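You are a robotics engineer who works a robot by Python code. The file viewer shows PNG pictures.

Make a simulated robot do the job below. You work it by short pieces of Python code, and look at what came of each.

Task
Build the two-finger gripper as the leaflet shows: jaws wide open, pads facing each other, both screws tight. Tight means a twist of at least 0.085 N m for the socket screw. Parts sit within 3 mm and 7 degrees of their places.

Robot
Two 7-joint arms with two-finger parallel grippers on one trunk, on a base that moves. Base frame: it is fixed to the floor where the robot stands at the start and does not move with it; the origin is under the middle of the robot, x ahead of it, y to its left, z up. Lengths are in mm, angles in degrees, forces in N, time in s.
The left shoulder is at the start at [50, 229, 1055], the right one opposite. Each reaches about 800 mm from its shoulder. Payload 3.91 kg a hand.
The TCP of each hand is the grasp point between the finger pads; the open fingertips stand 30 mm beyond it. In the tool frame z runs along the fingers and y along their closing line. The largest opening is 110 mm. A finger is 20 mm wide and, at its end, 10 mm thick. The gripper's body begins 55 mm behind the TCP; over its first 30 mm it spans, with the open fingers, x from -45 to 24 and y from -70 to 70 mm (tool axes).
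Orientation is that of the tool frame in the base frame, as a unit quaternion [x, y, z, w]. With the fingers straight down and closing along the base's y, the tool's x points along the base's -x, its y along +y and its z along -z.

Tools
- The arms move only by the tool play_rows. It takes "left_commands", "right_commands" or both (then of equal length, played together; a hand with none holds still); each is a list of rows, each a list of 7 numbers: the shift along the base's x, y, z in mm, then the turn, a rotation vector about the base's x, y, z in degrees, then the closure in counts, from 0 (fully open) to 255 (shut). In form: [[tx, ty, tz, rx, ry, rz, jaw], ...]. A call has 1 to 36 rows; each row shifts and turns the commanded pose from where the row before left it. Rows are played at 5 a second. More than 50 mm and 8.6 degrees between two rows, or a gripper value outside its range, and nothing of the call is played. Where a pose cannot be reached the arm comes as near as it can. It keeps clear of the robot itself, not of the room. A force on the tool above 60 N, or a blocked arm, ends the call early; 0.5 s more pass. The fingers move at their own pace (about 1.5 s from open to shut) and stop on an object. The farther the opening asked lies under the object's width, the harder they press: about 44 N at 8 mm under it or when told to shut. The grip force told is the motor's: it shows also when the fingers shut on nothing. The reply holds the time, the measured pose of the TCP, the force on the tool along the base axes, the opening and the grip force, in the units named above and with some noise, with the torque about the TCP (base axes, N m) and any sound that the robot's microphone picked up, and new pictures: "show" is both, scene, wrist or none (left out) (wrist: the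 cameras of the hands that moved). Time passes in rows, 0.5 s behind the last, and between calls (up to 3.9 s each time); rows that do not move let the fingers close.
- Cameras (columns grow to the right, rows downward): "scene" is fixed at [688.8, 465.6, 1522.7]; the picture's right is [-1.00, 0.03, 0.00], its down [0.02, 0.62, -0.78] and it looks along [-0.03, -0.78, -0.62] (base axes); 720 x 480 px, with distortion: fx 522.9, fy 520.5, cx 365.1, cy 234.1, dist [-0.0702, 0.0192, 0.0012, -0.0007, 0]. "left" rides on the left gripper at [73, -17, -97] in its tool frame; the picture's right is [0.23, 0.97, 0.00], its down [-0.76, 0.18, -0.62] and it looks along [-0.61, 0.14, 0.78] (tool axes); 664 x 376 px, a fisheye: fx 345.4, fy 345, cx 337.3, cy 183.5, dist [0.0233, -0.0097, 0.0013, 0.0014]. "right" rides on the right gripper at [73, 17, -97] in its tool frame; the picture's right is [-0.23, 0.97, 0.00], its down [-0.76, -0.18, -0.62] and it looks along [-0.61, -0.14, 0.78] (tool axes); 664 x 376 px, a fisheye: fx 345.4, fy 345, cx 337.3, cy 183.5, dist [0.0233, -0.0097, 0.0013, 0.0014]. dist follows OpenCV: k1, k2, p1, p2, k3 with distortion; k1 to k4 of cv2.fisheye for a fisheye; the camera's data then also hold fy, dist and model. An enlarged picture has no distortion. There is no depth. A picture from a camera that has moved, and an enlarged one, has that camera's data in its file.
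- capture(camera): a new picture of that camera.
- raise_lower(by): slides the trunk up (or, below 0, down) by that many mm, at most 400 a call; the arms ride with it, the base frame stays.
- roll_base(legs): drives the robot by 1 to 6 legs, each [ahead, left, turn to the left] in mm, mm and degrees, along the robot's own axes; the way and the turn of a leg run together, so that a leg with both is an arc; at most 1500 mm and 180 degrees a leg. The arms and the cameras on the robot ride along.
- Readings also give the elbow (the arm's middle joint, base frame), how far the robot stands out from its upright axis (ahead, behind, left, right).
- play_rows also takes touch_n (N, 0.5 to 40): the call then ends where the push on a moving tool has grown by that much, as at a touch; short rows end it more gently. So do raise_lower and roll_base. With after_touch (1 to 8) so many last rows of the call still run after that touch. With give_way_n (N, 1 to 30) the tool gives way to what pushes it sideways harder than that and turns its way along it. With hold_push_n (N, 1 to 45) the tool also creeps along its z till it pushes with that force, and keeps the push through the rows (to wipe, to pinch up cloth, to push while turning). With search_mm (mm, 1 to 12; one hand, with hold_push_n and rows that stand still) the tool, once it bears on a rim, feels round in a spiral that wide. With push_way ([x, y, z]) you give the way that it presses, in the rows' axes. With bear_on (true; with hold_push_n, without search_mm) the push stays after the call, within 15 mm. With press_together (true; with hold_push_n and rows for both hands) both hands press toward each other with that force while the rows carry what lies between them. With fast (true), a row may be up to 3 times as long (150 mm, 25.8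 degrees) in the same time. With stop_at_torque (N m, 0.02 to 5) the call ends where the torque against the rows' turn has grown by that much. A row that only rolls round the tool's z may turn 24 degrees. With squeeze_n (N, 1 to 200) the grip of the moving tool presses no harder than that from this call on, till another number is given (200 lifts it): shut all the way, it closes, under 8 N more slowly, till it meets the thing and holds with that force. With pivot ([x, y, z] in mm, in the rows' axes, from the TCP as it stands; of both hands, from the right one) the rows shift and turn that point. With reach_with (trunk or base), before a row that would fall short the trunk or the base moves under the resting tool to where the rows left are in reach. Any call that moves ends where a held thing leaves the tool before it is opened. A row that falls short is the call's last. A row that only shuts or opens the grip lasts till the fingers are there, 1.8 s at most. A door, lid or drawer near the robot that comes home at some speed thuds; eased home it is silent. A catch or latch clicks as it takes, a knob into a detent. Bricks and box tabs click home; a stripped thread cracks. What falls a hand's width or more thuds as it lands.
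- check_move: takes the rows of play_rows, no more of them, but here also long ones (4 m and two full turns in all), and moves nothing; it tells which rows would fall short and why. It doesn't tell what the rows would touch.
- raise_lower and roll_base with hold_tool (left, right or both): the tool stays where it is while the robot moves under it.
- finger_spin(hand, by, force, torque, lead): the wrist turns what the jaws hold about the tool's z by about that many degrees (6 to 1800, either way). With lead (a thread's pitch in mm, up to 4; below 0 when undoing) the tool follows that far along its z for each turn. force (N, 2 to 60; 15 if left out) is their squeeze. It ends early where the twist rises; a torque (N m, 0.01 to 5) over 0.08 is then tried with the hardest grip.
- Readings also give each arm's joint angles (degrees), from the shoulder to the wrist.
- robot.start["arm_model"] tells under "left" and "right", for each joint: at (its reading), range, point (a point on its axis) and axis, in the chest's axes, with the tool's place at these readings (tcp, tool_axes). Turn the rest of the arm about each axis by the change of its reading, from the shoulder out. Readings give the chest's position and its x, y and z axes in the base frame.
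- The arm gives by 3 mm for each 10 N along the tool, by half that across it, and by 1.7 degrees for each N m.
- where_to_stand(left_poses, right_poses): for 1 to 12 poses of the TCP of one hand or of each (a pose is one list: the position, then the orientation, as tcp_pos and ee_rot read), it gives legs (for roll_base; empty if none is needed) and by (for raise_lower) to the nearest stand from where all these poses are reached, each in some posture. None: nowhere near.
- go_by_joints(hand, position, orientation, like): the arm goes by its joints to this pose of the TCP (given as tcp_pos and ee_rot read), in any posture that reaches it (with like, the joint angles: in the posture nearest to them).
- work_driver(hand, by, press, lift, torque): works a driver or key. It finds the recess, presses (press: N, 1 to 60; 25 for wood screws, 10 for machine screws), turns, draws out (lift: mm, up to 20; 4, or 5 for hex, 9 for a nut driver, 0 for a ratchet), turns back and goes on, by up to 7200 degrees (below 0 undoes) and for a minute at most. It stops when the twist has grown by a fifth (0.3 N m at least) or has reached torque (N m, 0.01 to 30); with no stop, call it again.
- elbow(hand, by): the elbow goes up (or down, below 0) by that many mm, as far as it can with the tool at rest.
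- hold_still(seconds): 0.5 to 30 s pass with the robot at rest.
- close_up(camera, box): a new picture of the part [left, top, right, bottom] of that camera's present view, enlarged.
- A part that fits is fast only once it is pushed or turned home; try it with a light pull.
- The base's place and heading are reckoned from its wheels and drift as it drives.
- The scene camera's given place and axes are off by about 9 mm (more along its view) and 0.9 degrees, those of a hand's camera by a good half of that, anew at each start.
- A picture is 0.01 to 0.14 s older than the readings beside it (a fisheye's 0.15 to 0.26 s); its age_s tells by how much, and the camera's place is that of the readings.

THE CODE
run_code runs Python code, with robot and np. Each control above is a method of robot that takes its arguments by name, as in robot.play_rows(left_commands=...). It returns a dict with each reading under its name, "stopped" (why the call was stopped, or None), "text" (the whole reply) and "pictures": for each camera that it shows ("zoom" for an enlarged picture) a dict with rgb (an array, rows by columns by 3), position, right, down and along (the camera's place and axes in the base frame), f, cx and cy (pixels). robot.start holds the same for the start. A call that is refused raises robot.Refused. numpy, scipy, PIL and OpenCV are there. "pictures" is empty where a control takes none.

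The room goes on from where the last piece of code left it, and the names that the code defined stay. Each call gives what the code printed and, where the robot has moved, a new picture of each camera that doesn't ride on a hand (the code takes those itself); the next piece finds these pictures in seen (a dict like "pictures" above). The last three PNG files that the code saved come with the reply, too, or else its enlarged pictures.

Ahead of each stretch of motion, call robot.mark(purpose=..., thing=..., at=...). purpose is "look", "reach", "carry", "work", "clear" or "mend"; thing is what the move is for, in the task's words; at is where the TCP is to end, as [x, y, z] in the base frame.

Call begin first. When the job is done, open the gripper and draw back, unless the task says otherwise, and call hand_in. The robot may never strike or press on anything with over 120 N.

Request:
begin()

```text
The code runs in /workdir/runs/start0.
time_s: 0.0
left_tcp_pos: [523.2, 262.5, 1115.1]
left_ee_rot: [-0.001, 1.0, 0.0, 0.0]
left_force: [0.2, 0.3, 0.8]
left_moment: [0.02, -0.04, 0.05]
left_gripper_width: 110.2
left_gripper_force: 0.1
left_joint angles: [116.6, 35.3, -87.5, 64.6, -77.0, 115.2, -147.1]
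left_elbow: [284.5, 392.2, 1171.8]
right_tcp_pos: [368.7, -191.7, 1112.9]
right_ee_rot: [0.0, 1.0, 0.001, 0.0]
right_force: [0.3, 0.8, 0.4]
right_moment: [0.03, -0.02, -0.03]
right_gripper_width: 109.9
right_gripper_force: 0.0
right_joint angles: [117.3, 44.9, -76.5, 104.3, -60.7, 115.2, -111.5]
right_elbow: [251.8, -436.2, 1168.1]
trunk travel left (down, up): [-275.0, 228.0]
robot x, y, heading: [-0.1, -1.7, -0.2]
stands out: [571.0, 295.0, 453.0, 501.0]
chest position: [0.2, 0.9, 1055.9]
chest axes: [[1.0, 0.0, 0.0], [0.0, 1.0, 0.0], [0.0, 0.0, 1.0]]
at 0 s; pictures: scene
```

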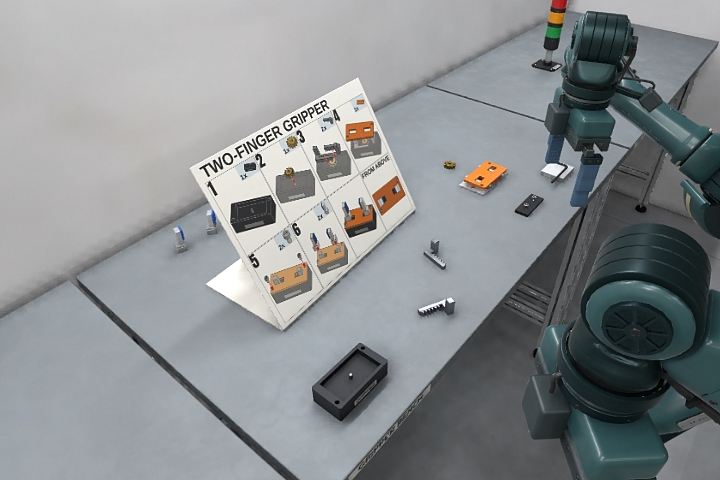

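```python
from PIL import Image
print(robot.start.keys())
print(robot.start['arm_model'])
def save(p,name):
    Image.fromarray(np.asarray(p['rgb']).astype('uint8')).save(name)
r=robot.close_up(camera='scene',box=[180,70,430,340]); print(r['pictures'].keys()); p=r['pictures']['zoom']; print({k:v for k,v in p.items() if k!='rgb'}, p['rgb'].shape); save(p,'a.png')
r=robot.capture(camera='left'); save(r['pictures']['left'],'b.png')
r=robot.capture(camera='right'); save(r['pictures']['right'],'c.png')
```

```text
dict_keys(['stopped', 'text', 'time_s', 'left_tcp_pos', 'left_ee_rot', 'left_force', 'left_moment', 'left_gripper_width', 'left_gripper_force', 'left_joint angles', 'left_elbow', 'right_tcp_pos', 'right_ee_rot', 'right_force', 'right_moment', 'right_gripper_width', 'right_gripper_force', 'right_joint angles', 'right_elbow', 'trunk travel left (down, up)', 'robot x, y, heading', 'stands out', 'chest position', 'chest axes', 'pictures', 'arm_model'])
{'left': {'at': [116.56, 35.27, -87.47, 64.64, -77.04, 115.16, -147.13], 'range': [[-66.0, 170.0], [-23.0, 147.0], [-147.0, 147.0], [2.0, 144.0], [-164.0, 164.0], [-115.0, 115.0], [-172.0, 172.0]], 'point': [[50.0, 164.6, 0.0], [50.0, 229.0, 0.0], [117.9, 282.7, 34.0], [286.3, 391.7, 119.1], [368.3, 362.1, 164.0], [523.6, 262.2, 250.7], [523.6, 262.2, 195.7]], 'axis': [[0.0, -1.0, 0.0], [-0.4472, 0.0, 0.8945], [-0.7303, -0.5775, -0.3651], [0.4695, -0.036, -0.8822], [-0.7612, 0.4897, -0.4251], [0.5412, 0.8409, -0.0004], [0.0003, 0.0004, 1.0]], 'slides': [False, False, False, False, False, False, False], 'tcp': [523.6, 262.2, 60.7], 'tool_axes': [[-1.0, -0.0018, 0.0003], [-0.0018, 1.0, -0.0004], [-0.0003, -0.0004, -1.0]]}, 'right': {'at': [117.28, 44.94, -76.54, 104.32, -60.66, 115.16, -111.55], 'range': [[-66.0, 170.0], [-23.0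, 147.0], [-147.0, 147.0], [2.0, 144.0], [-164.0, 164.0], [-115.0, 115.0], [-172.0, 172.0]], 'point': [[50.0, -164.6, 0.0], [50.0, -229.0, 0.0], [108.5, -294.7, 30.2], [255.1, -434.2, 111.0], [301.7, -363.7, 160.7], [369.6, -192.0, 247.5], [369.6, -192.0, 192.5]], 'axis': [[0.0, -1.0, 0.0], [0.4584, 0.0, -0.8888], [0.6291, -0.7063, 0.3245], [-0.5919, -0.1648, 0.789], [0.3326, 0.8417, 0.4253], [-0.93, 0.3675, 0.0], [0.0001, 0.0001, -1.0]], 'slides': [False, False, False, False, False, False, False], 'tcp': [369.6, -191.9, 57.5], 'tool_axes': [[-1.0, 0.0002, -0.0001], [0.0002, 1.0, 0.0001], [0.0001, 0.0001, -1.0]]}}
dict_keys(['zoom'])
{'position': array([ 688.8,  465.6, 1522.7]), 'right': array([-0.9995,  0.0328,  0.    ]), 'down': array([ 0.0204,  0.62  , -0.7844]), 'along': array([-0.0258, -0.784 , -0.6203]), 'f': 916.8, 'cx': 467.3, 'cy': 293.7, 'age_s': 0.043} (482, 720, 3)
at 0 s; pictures: a.png, b.png, c.png
```

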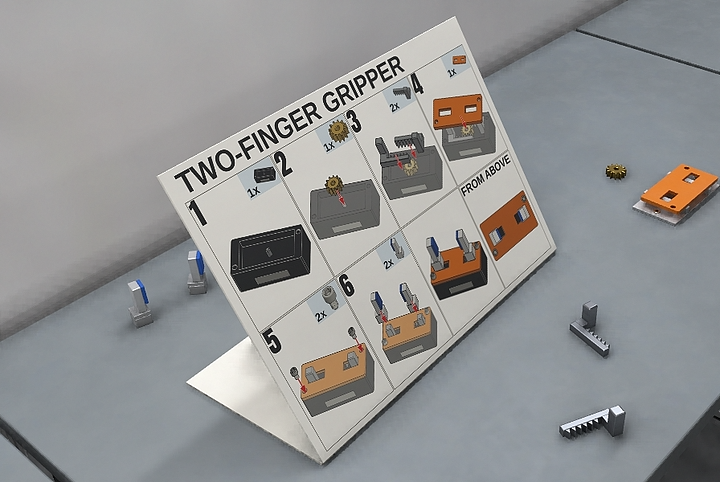

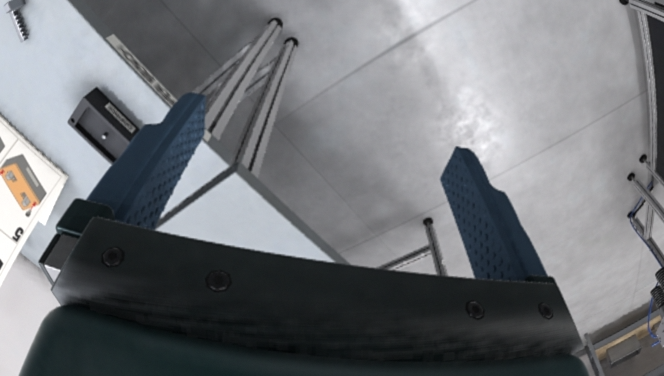

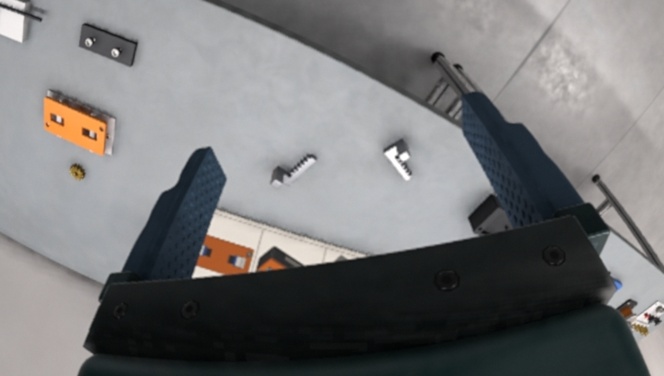

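```python
def zoom(cam,box,name):
    r=robot.close_up(camera=cam,box=box); p=r['pictures']['zoom']; save(p,name); return p
z1=zoom('scene',[195,130,315,250],'a.png')
z2=zoom('scene',[290,85,410,205],'b.png')
z3=zoom('scene',[240,210,360,320],'c.png')
```

```text
at 0 s; pictures: a.png, b.png, c.png
```

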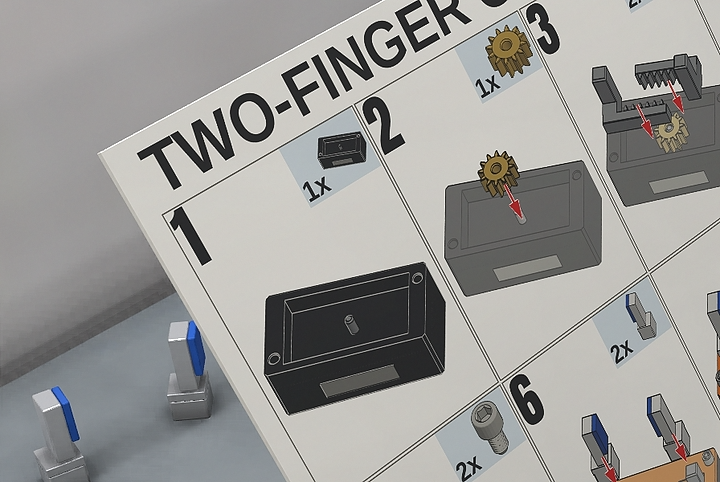

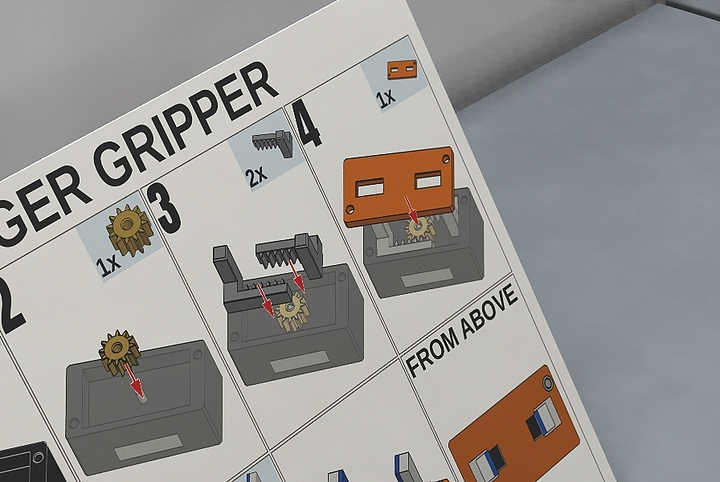

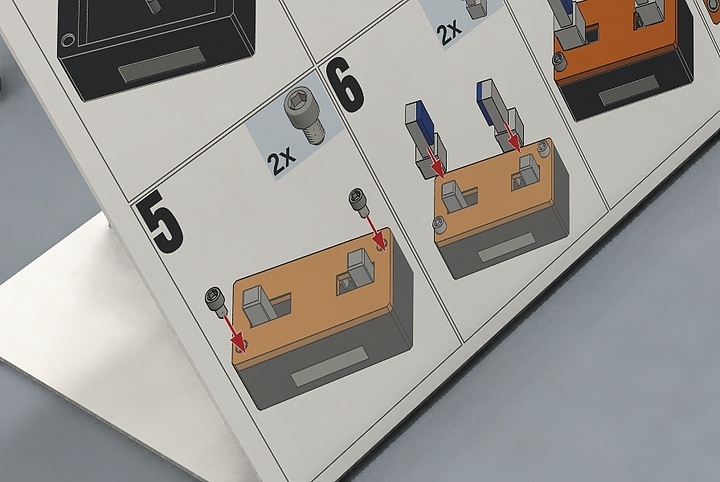

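```python
z4=zoom('scene',[320,160,420,250],'a.png')
z5=zoom('scene',[430,140,590,230],'b.png')
z6=zoom('scene',[400,230,480,325],'c.png')
```

```text
at 0 s; pictures: a.png, b.png, c.png
```

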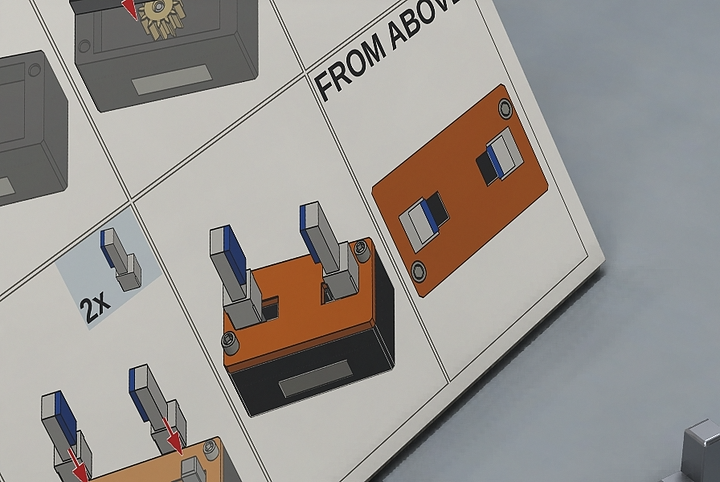

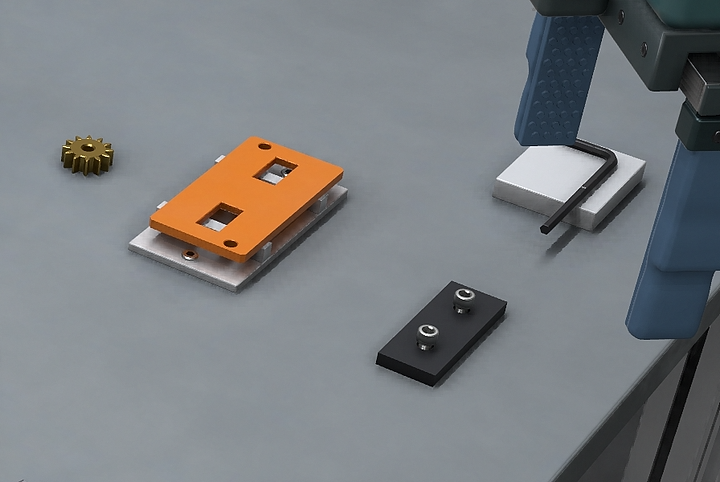

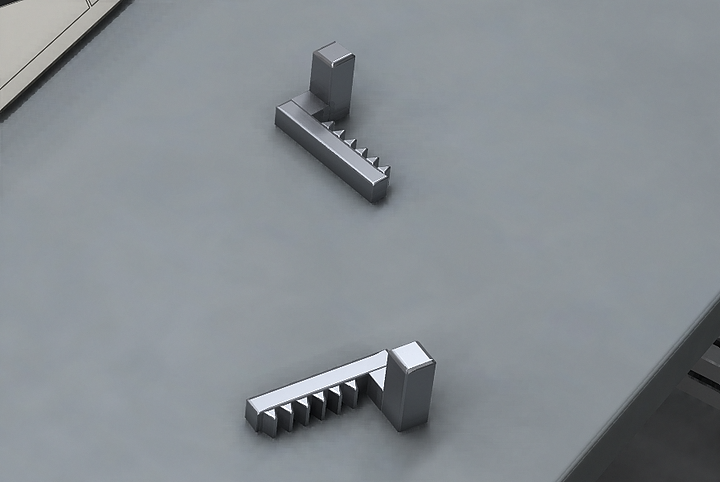

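```python
z7=zoom('scene',[295,335,405,430],'a.png')
z8=zoom('scene',[155,195,245,265],'b.png')
z9=zoom('scene',[505,150,585,225],'c.png')
for k,p in robot.start['pictures'].items(): print(k,{a:b for a,b in p.items() if a!='rgb'})
print({a:b for a,b in r['pictures']['right'].items() if a!='rgb'})
```

```text
scene {'position': array([ 688.8,  465.6, 1522.7]), 'right': array([-0.9995,  0.0328,  0.    ]), 'down': array([ 0.0204,  0.62  , -0.7844]), 'along': array([-0.0258, -0.784 , -0.6203]), 'f': 522.9, 'cx': 365.1, 'cy': 234.1, 'fy': 520.5, 'dist': array([-0.0702,  0.0192,  0.0012, -0.0007,  0.    ]), 'model': 'radial', 'age_s': 0.043}
right {'position': array([ 297.7, -175.3, 1208.2]), 'right': array([ 2.275e-01,  9.738e-01, -8.000e-04]), 'down': array([ 0.7609, -0.1773,  0.6241]), 'along': array([ 0.6076, -0.1425, -0.7813]), 'f': 345.4, 'cx': 337.3, 'cy': 183.5, 'fy': 345.0, 'dist': array([ 0.0233, -0.0097,  0.0013,  0.0014]), 'model': 'fisheye', 'age_s': 0.186}
left {'position': array([ 450.8,  245.5, 1213.5]), 'right': array([-0.2297,  0.9732,  0.0019]), 'down': array([0.762 , 0.1786, 0.6225]), 'along': array([ 0.6055,  0.1444, -0.7826]), 'f': 345.4, 'cx': 337.3, 'cy': 183.5, 'fy': 345.0, 'dist': array([ 0.0233, -0.0097,  0.0013,  0.0014]), 'model': 'fisheye', 'age_s': 0.189}
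{'position': array([ 297.7, -175.3, 1208.2]), 'right': array([ 2.275e-01,  9.738e-01, -8.000e-04]), 'down': array([ 0.7609, -0.1773,  0.6241]), 'along': array([ 0.6076, -0.1425, -0.7813]), 'f': 345.4, 'cx': 337.3, 'cy': 183.5, 'fy': 345.0, 'dist': array([ 0.0233, -0.0097,  0.0013,  0.0014]), 'model': 'fisheye', 'age_s': 0.186}
at 0 s; pictures: a.png, b.png, c.png
```

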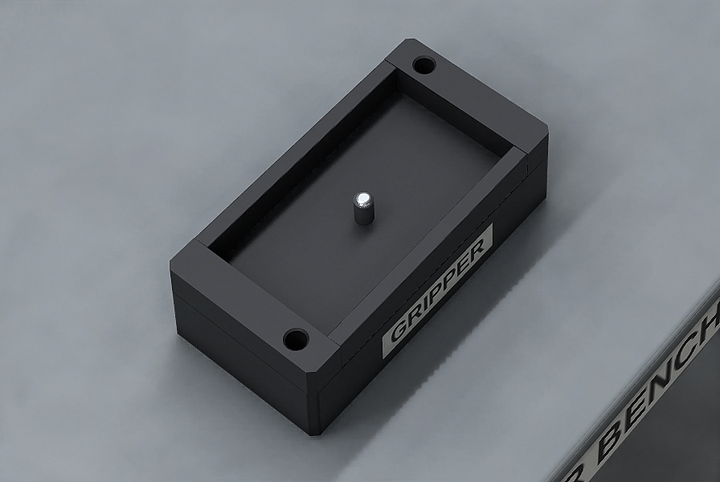

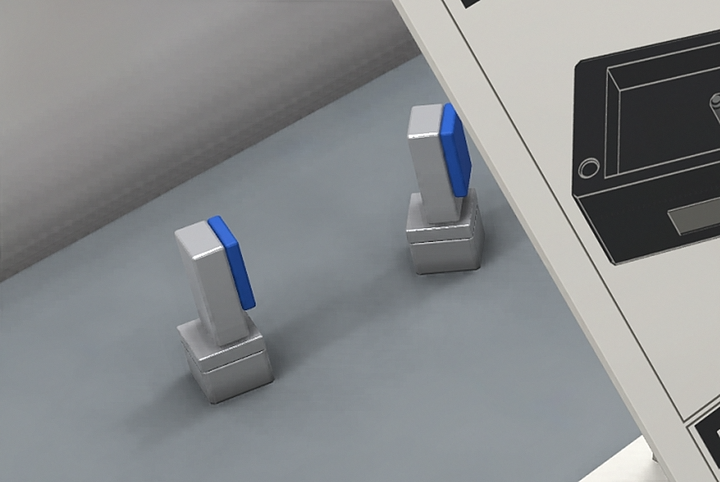

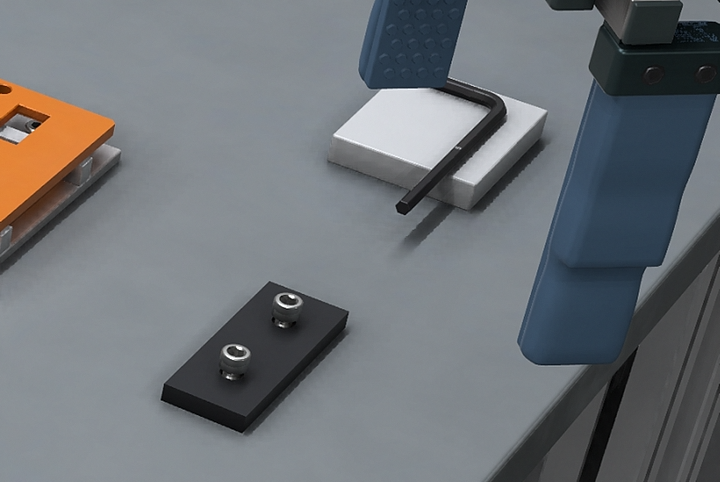

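```python
zr1=zoom('right',[0,0,220,200],'a.png')
zr2=zoom('right',[250,110,450,220],'b.png')
zl1=zoom('left',[30,60,190,190],'c.png')
for p in (zr1,zr2,zl1): print({a:b for a,b in p.items() if a!='rgb'},p['rgb'].shape)
```

```text
{'position': array([ 297.7, -175.3, 1208.2]), 'right': array([ 2.275e-01,  9.738e-01, -8.000e-04]), 'down': array([ 0.7609, -0.1773,  0.6241]), 'along': array([ 0.6076, -0.1425, -0.7813]), 'f': 497.0, 'cx': 839.0, 'cy': 543.0, 'age_s': 0.186} (664, 664, 3)
{'position': array([ 297.7, -175.3, 1208.2]), 'right': array([ 2.275e-01,  9.738e-01, -8.000e-04]), 'down': array([ 0.7609, -0.1773,  0.6241]), 'along': array([ 0.6076, -0.1425, -0.7813]), 'f': 1098.4, 'cx': 287.4, 'cy': 394.4, 'age_s': 0.186} (664, 664, 3)
{'position': array([ 450.8,  245.5, 1213.5]), 'right': array([-0.2297,  0.9732,  0.0019]), 'down': array([0.762 , 0.1786, 0.6225]), 'along': array([ 0.6055,  0.1444, -0.7826]), 'f': 798.6, 'cx': 1024.9, 'cy': 527.9, 'age_s': 0.189} (664, 664, 3)
at 0 s; pictures: a.png, b.png, c.png
```

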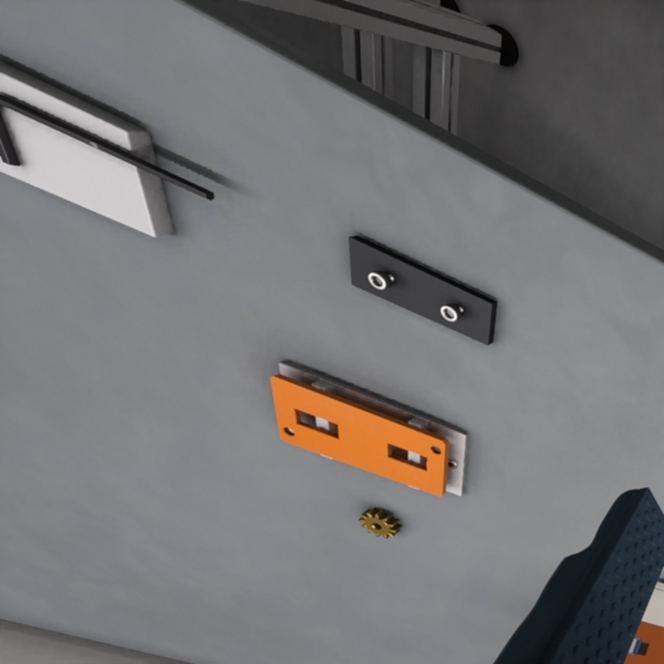

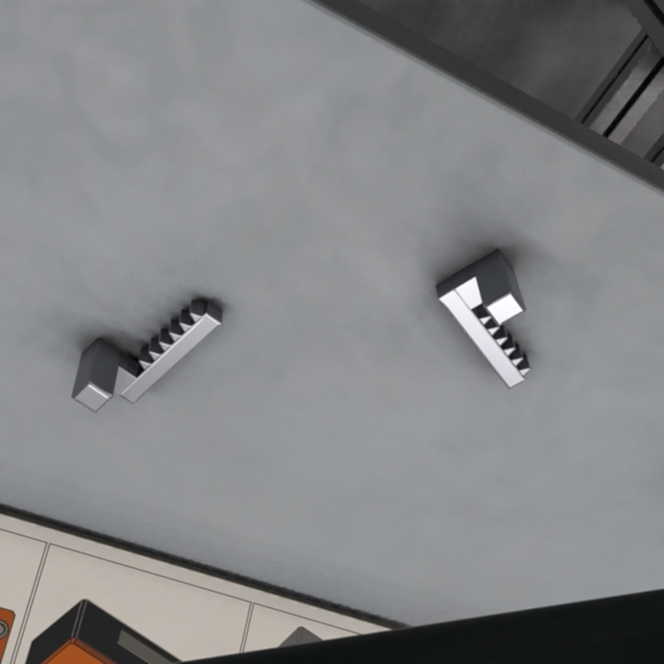

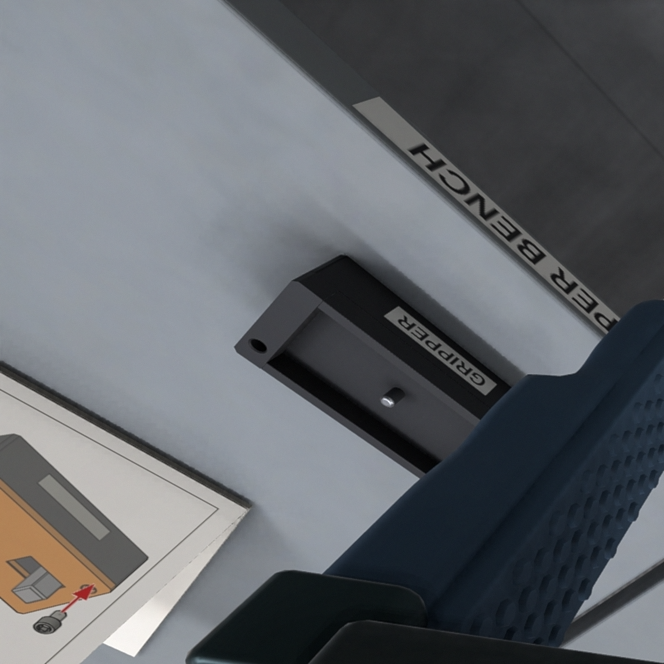

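```python
import cv2
from scipy.spatial.transform import Rotation as Rot
np.set_printoptions(precision=2,suppress=True,linewidth=160)
def ray(p,u,v):
    if 'model' in p and p.get('dist') is not None:
        K=np.array([[p['f'],0,p['cx']],[0,p['fy'],p['cy']],[0,0,1.]])
        pt=np.array([[[u,v]]],float)
        if p['model']=='fisheye': x,y=cv2.fisheye.undistortPoints(pt,K,np.array(p['dist']).reshape(4,1))[0,0]
        else: x,y=cv2.undistortPoints(pt,K,np.array(p['dist']))[0,0]
    else:
        x=(u-p['cx'])/p['f']; y=(v-p['cy'])/p['f']
    d=np.array(p['along'])+x*np.array(p['right'])+y*np.array(p['down'])
    return np.array(p['position'],float),d/np.linalg.norm(d)
def onz(p,u,v,z):
    o,d=ray(p,u,v); return o+d*(z-o[2])/d[2]
def tri(*obs):
    A=np.zeros((3,3));b=np.zeros(3);R=[]
    for p,u,v in obs:
        o,d=ray(p,u,v);M=np.eye(3)-np.outer(d,d);A+=M;b+=M@o;R.append((o,M))
    x=np.linalg.solve(A,b)
    return x,[round(float(np.linalg.norm(M@(x-o))),2) for o,M in R]
print('gear',tri((z5,88,148),(zr1,378,526)))
print('screwA',tri((z5,464,294),(zr1,377,281)))
print('screwB',tri((z5,428,331),(zr1,449,313)))
print('cov hole1',tri((z5,264,146),(zr1,289,431)))
print('cov hole2',tri((z5,230,243),(zr1,436,450)))
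print('key tip',tri((z5,545,230),(zr1,211,195)))
print('post1',tri((z6,333,51),(zr2,92,397)))
print('post2',tri((z6,412,355),(zr2,504,307)))
print('pin',tri((z7,363,199),(zl1,387,401)))
print('hole',tri((z7,424,65),(zl1,259,346)))
print('plate corner',tri((z5,434,386),(zr1,497,300)))
```

```text
gear (array([ 450.7 , -603.99,  882.28]), [3.87, 3.87])
screwA (array([ 296.51, -443.23,  897.12]), [0.36, 0.36])
screwB (array([ 320.48, -418.02,  893.71]), [0.23, 0.23])
cov hole1 (array([ 361.93, -581.42,  895.53]), [3.55, 3.55])
cov hole2 (array([ 397.95, -494.5 ,  892.86]), [2.58, 2.58])
key tip (array([ 244.79, -487.09,  904.58]), [0.26, 0.26])
post1 (array([ 529.05, -304.43,  893.43]), [1.74, 1.74])
post2 (array([ 524.61, -150.64,  889.08]), [0.38, 0.38])
pin (array([694.58,   2.03, 892.69]), [2.56, 2.56])
hole (array([675.72, -43.34, 895.7 ]), [3.12, 3.12])
plate corner (array([ 321.44, -395.29,  878.62]), [0.36, 0.36])
at 0 s; pictures: none, as the robot has not moved
```

```python
def proj(p,X):
    X=np.atleast_2d(np.array(X,float))-np.array(p['position'])
    B=np.array([p['right'],p['down'],p['along']],float)
    c=X@np.linalg.inv(B)
    if p.get('model'):
        K=np.array([[p['f'],0,p['cx']],[0,p['fy'],p['cy']],[0,0,1.]])
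        if p['model']=='fisheye': uv=cv2.fisheye.projectPoints(c.reshape(-1,1,3),np.zeros(3),np.zeros(3),K,np.array(p['dist'],float).reshape(4,1))[0]
        else: uv=cv2.projectPoints(c.reshape(-1,1,3),np.zeros(3),np.zeros(3),K,np.array(p['dist'],float))[0]
        return uv.reshape(-1,2)
    return np.c_[c[:,0]/c[:,2]*p['f']+p['cx'],c[:,1]/c[:,2]*p['f']+p['cy']]
def topdown(p,c,half,z,ppm,ang=0,grid=None):
    # picture: up = direction ang (deg from +x), right = ang-90
    n=int(2*half*ppm); a=np.radians(ang)
    up=np.array([np.cos(a),np.sin(a)]); rt=np.array([np.sin(a),-np.cos(a)])
    jj,ii=np.meshgrid(np.arange(n),np.arange(n))
    XY=np.array(c[:2])+((jj-n/2)/ppm)[...,None]*rt+((n/2-ii)/ppm)[...,None]*up
    uv=proj(p,np.c_[XY.reshape(-1,2),np.full(n*n,z)]).reshape(n,n,2).astype('float32')
    im=cv2.remap(np.asarray(p['rgb']).astype('uint8'),uv[...,0],uv[...,1],cv2.INTER_CUBIC)
    if grid:
        k=int(half//grid)
        for g in range(-k,k+1):
            q=int(round(n/2+g*grid*ppm))
            o=im.copy(); cv2.line(o,(q,0),(q,n),(0,255,0),1); cv2.line(o,(0,q),(n,q),(0,255,0),1)
            im=cv2.addWeighted(o,0.6 if g==0 else 0.25,im,0.4 if g==0 else 0.75,0)
    return im
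S0=robot.start['pictures']['scene']
Image.fromarray(topdown(S0,[600,-300],600,870,0.8,0,100)).save('a.png')
for n,(u,v) in dict(e1=(346,478),e2=(560,225),jaw1=(182,250),jaw2=(212,231),lfL=(283,330),lfR=(415,210),lfb=(207,284)).items(): print(n,onz(S0,u,v,870))
```

```text
e1 [702.44 142.92 870.  ]
e2 [ 255.36 -376.99  870.  ]
jaw1 [1020.58 -321.06  870.  ]
jaw2 [ 973.3 -380.   870. ]
lfL [ 804.28 -109.76  870.  ]
lfR [ 552.17 -439.36  870.  ]
lfb [ 951.62 -223.08  870.  ]
at 0 s; pictures: a.png
```

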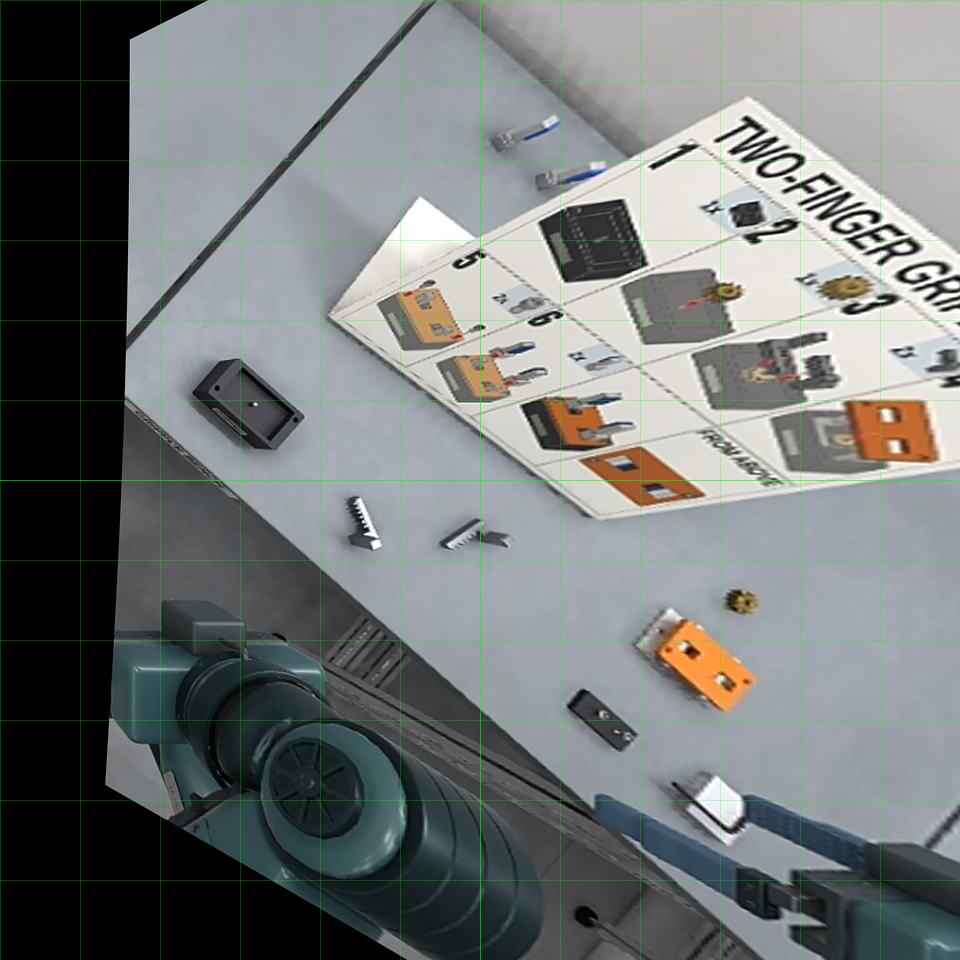

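```python
A0=np.radians(-40.7); U=np.array([np.cos(A0),np.sin(A0),0]); V=np.array([-np.sin(A0),np.cos(A0),0]); Z=np.array([0,0,1.])
def uv(X): X=np.array(X); return np.array([X@U,X@V,X[2]])
def xy(u,v,z): return u*U+v*V+z*Z
bl=onz(S0,283,330,870); br=onz(S0,415,210,870); e=(bl-br)/np.linalg.norm(bl-br)
def onplane(p,u,v,P,n):
    o,d=ray(p,u,v); return o+d*((P-o)@n)/(d@n)
tl=onplane(S0,190,167,bl,e); tr=onplane(S0,357,78,br,e)
print('leaflet',uv(bl),uv(br),uv(tl),uv(tr),'foot',uv(onz(S0,207,284,870)))
for n,(a,b) in dict(backL=(75,278),backR=(427,85),frontR=(629,148),frontL=(290,478),jaw1=(182,250),jaw2=(212,231)).items(): print(n,uv(onz(S0,a,b,870)))
def Rdown(yaw):
    return Rot.from_euler('z',yaw,degrees=True)*Rot.from_quat([0,1,0,0])
def pose(P,R): return [float(x) for x in P]+[float(x) for x in R.as_quat()]
for nm,kw in dict(
  r=dict(right_poses=[pose([451,-604,905],Rdown(-40)),pose([695,2,915],Rdown(-40)),pose([730,30,930],Rdown(-40)),pose([300,-440,920],Rdown(-40))]),
  lj=dict(left_poses=[pose([1020,-321,945],Rdown(-40))]),
  rj=dict(right_poses=[pose([1020,-321,945],Rdown(-40))])).items():
    r=robot.where_to_stand(**kw); print(nm,r['text'])
za=zoom('scene',[440,180,720,480],'a.png')
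zb=zoom('left',[150,0,664,300],'b.png')
zc=zoom('scene',[0,150,330,480],'c.png')
```

```text
leaflet [681.33 441.25 870.  ] [705.12  26.98 870.  ] [ 832.11  449.91 1128.  ] [ 855.67   35.63 1129.62] foot [866.93 451.43 870.  ]
backL [1072.33  597.96  870.  ]
backR [1065.48 -566.18  870.  ]
frontR [ 427.42 -557.84  870.  ]
frontL [494.81 611.46 870.  ]
jaw1 [983.1  422.11 870.  ]
jaw2 [985.69 346.59 870.  ]
r legs: [[225.0, 75.0, 0.0]]
by: 0.0
lj legs: [[375.0, 75.0, 0.0], [0.0, 0.0, -90.0]]
by: 100.0
rj legs: [[375.0, 75.0, 0.0], [0.0, 0.0, 30.0]]
by: 100.0
at 0 s; pictures: scene, a.png, b.png, c.png
```

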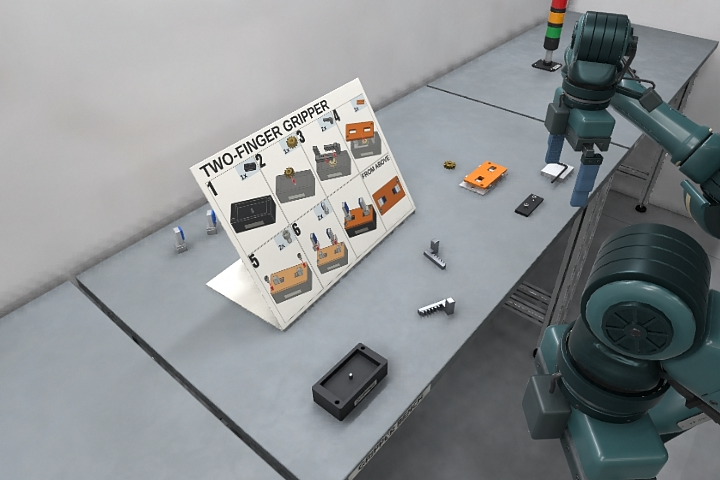

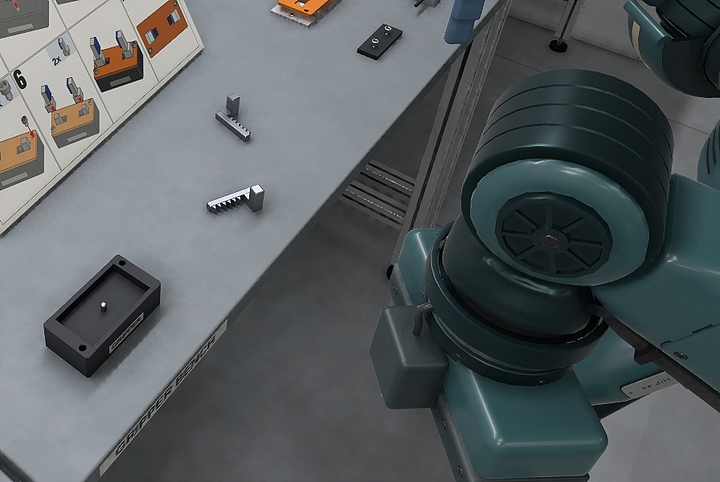

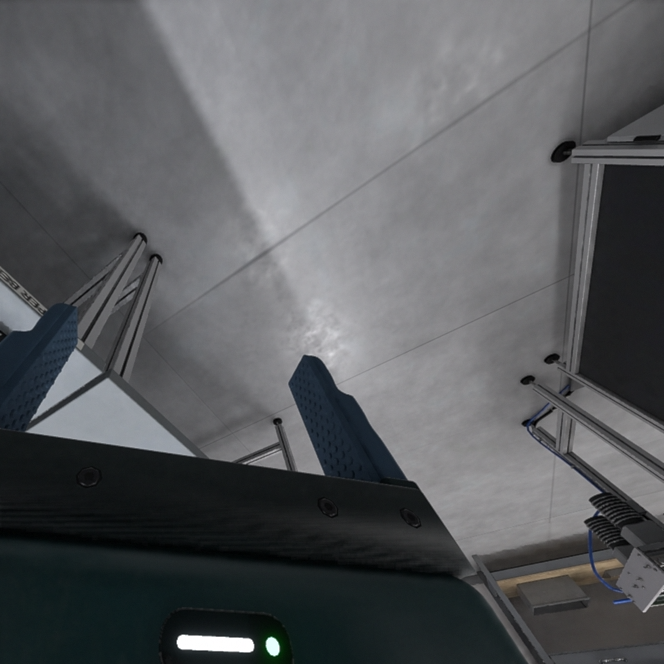

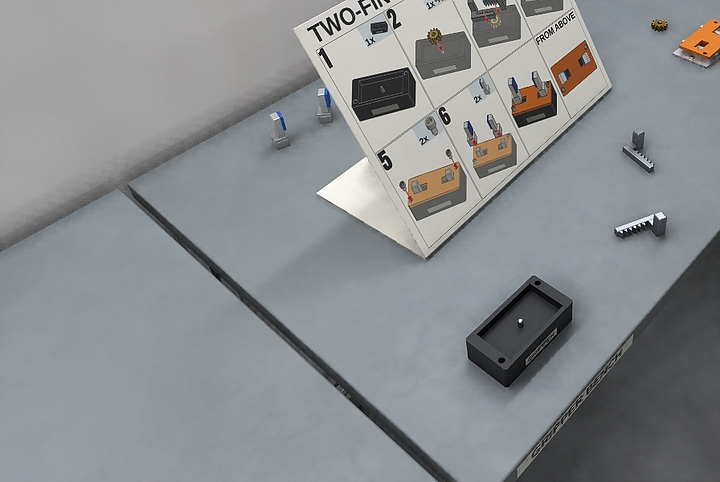

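```python
print('legs',uv(onz(zb,141,237,0)),uv(onz(zb,157,259,0)),uv(onz(za,392,272,0)))
def stand(r):
    x=y=h=0
    if r.get('legs') is None: return None
    for a,l,t in r['legs']:
        x+=a*np.cos(np.radians(h))-l*np.sin(np.radians(h)); y+=a*np.sin(np.radians(h))+l*np.cos(np.radians(h)); h+=t
    return uv([x,y,0])[:2],h+40.7,r['by']
for u in (900,985,1050,1100,1200,1400):
  for hand in ('left','right'):
    r=robot.where_to_stand(**{hand+'_poses':[pose(xy(u,350,945),Rdown(-40))]}); print(u,hand,r['text'].replace('\n',' '),stand(r))
```

```text
legs [495.66 558.21   0.  ] [498.61 652.43   0.  ] [ 492.13 -542.53    0.  ]
900 left legs: [[300.0, 0.0, 0.0], [0.0, 0.0, -90.0]] by: 0.0 (array([227.44, 195.63]), -49.3, 0.0)
900 right legs: [[300.0, 0.0, 0.0], [0.0, 0.0, 30.0]] by: 0.0 (array([227.44, 195.63]), 70.7, 0.0)
985 left legs: [[300.0, 0.0, 0.0], [0.0, 0.0, -90.0]] by: 100.0 (array([227.44, 195.63]), -49.3, 100.0)
985 right legs: [[375.0, 75.0, 0.0], [0.0, 0.0, 30.0]] by: 100.0 (array([235.39, 301.4 ]), 70.7, 100.0)
1050 left legs: None by: None None
1050 right legs: None by: None None
1100 left legs: None by: None None
1100 right legs: None by: None None
1200 left legs: None by: None None
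1200 right legs: None by: None None
1400 left legs: None by: None None
1400 right legs: None by: None None
at 0 s; pictures: scene
```

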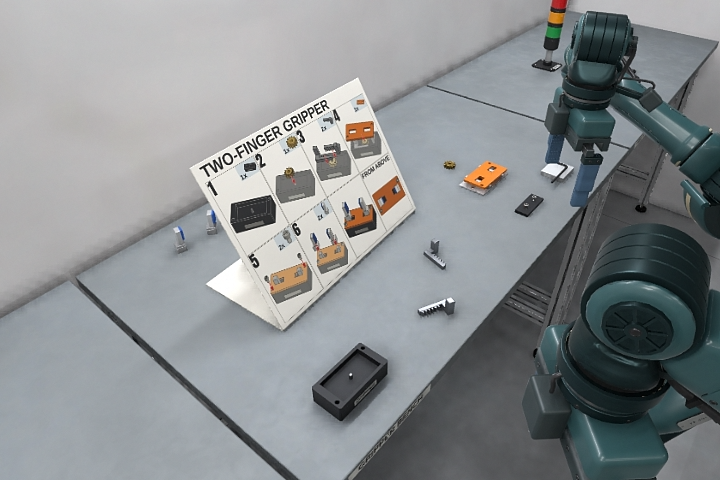

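```python
for (u,v) in [(-1200,0),(0,1500),(0,-1500),(1000,0),(1020,0),(1040,0),(1060,0),(1100,0),(1020,-200),(1020,200),(1000,420),(1020,420),(950,700),(900,1000),(1000,1000),(1050,1100)]:
  for hand in ('left','right'):
    r=robot.where_to_stand(**{hand+'_poses':[pose(xy(u,v,945),Rdown(-40))]}); print(u,v,hand,r['text'].replace('\n',' '),stand(r))
```

```text
-1200 0 left legs: [[-525.0, 375.0, 0.0]] by: 0.0 (array([-642.56,  -58.05]), 40.7, 0.0)
-1200 0 right legs: [[-600.0, 675.0, 0.0]] by: 100.0 (array([-895.05,  120.48]), 40.7, 100.0)
0 1500 left legs: [[600.0, 600.0, 0.0]] by: 0.0 (array([ 63.62, 846.14]), 40.7, 0.0)
0 1500 right legs: [[675.0, 975.0, 0.0]] by: 0.0 (array([-124.06, 1179.35]), 40.7, 0.0)
0 -1500 left legs: [[-750.0, -975.0, 0.0]] by: 100.0 (array([   67.2 , -1228.25]), 40.7, 100.0)
0 -1500 right legs: [[-675.0, -600.0, 0.0]] by: 0.0 (array([-120.48, -895.05]), 40.7, 0.0)
1000 0 left legs: None by: None None
1000 0 right legs: [[150.0, -225.0, 0.0], [0.0, 0.0, 30.0]] by: -100.0 (array([260.44, -72.77]), 70.7, -100.0)
1020 0 left legs: None by: None None
1020 0 right legs: [[150.0, -225.0, 0.0], [0.0, 0.0, 30.0]] by: -100.0 (array([260.44, -72.77]), 70.7, -100.0)
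1040 0 left legs: None by: None None
1040 0 right legs: None by: None None
1060 0 left legs: None by: None None
1060 0 right legs: None by: None None
1100 0 left legs: None by: None None
1100 0 right legs: None by: None None
1020 -200 left legs: None by: None None
1020 -200 right legs: [[150.0, -225.0, 0.0], [0.0, 0.0, 30.0]] by: -100.0 (array([260.44, -72.77]), 70.7, -100.0)
1020 200 left legs: None by: None None
1020 200 right legs: [[300.0, 0.0, 0.0], [0.0, 0.0, 30.0]] by: 100.0 (array([227.44, 195.63]), 70.7, 100.0)
1000 420 left legs: [[375.0, 75.0, 0.0], [0.0, 0.0, -90.0]] by: 100.0 (array([235.39, 301.4 ]), -49.3, 100.0)
1000 420 right legs: [[375.0, 75.0, 0.0], [0.0, 0.0, 30.0]] by: 100.0 (array([235.39, 301.4 ]), 70.7, 100.0)
1020 420 left legs: [[375.0, 75.0, 0.0], [0.0, 0.0, -90.0]] by: 100.0 (array([235.39, 301.4 ]), -49.3, 100.0)
1020 420 right legs: [[375.0, 75.0, 0.0], [0.0, 0.0, 30.0]] by: 100.0 (array([235.39, 301.4 ]), 70.7, 100.0)
950 700 left legs: None by: None None
950 700 right legs: [[750.0, 525.0, 0.0], [0.0, 0.0, 15.0]] by: 100.0 (array([226.25, 887.09]), 55.7, 100.0)
900 1000 left legs: [[750.0, 525.0, 0.0], [0.0, 0.0, -90.0]] by: 0.0 (array([226.25, 887.09]), -49.3, 0.0)
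900 1000 right legs: [[825.0, 600.0, 0.0], [0.0, 0.0, 15.0]] by: 0.0 (array([234.2 , 992.86]), 55.7, 0.0)
1000 1000 left legs: [[750.0, 525.0, 0.0], [0.0, 0.0, -90.0]] by: 100.0 (array([226.25, 887.09]), -49.3, 100.0)
1000 1000 right legs: [[825.0, 600.0, 0.0], [0.0, 0.0, 30.0]] by: 100.0 (array([234.2 , 992.86]), 70.7, 100.0)
1050 1100 left legs: None by: None None
1050 1100 right legs: [[900.0, 675.0, 0.0], [0.0, 0.0, 30.0]] by: 100.0 (array([ 242.15, 1098.63]), 70.7, 100.0)
at 0 s; pictures: scene
```

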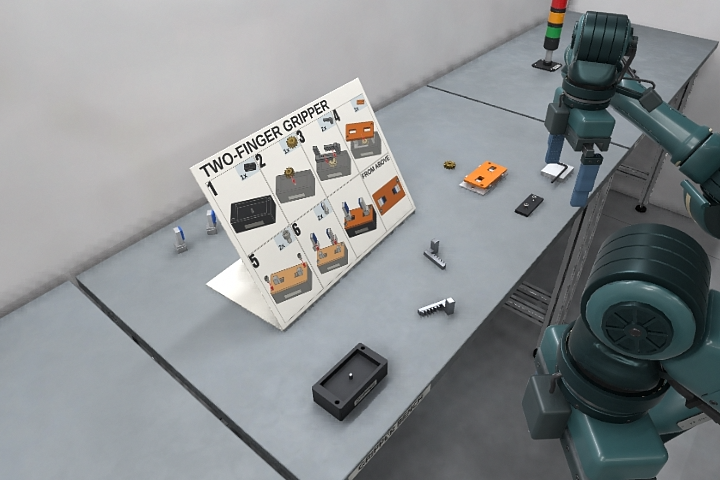

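```python
def up(p,name,box=None,s=2):
    im=np.asarray(p['rgb']).astype('uint8')
    if box: im=im[box[1]:box[3],box[0]:box[2]]
    Image.fromarray(cv2.resize(im,None,fx=s,fy=s,interpolation=cv2.INTER_CUBIC)).save(name)
def gam(im,g=0.6): return (255*(im/255.)**g).astype('uint8')
c=onz(z7,360,202,899); print(c)
Image.fromarray(gam(topdown(z7,c,65,899,8,-40.7,10))).save('a.png')
z6b=zoom('scene',[405,280,470,330],'x.png'); c=onz(z6b,340,260,880); print(c)
Image.fromarray(gam(topdown(z6b,c,45,880,10,-40.7,10),0.8)).save('b.png')
z5b=zoom('scene',[435,148,525,208],'x.png'); c=onz(z5b,410,210,893); print(c)
Image.fromarray(gam(topdown(z5b,c,100,893,5,-40.7,10),0.8)).save('c.png')
```

```text
[695.39   4.53 899.  ]
[ 549.89 -143.59  880.  ]
[ 377.48 -544.12  893.  ]
at 0 s; pictures: b.png, x.png, c.png
```

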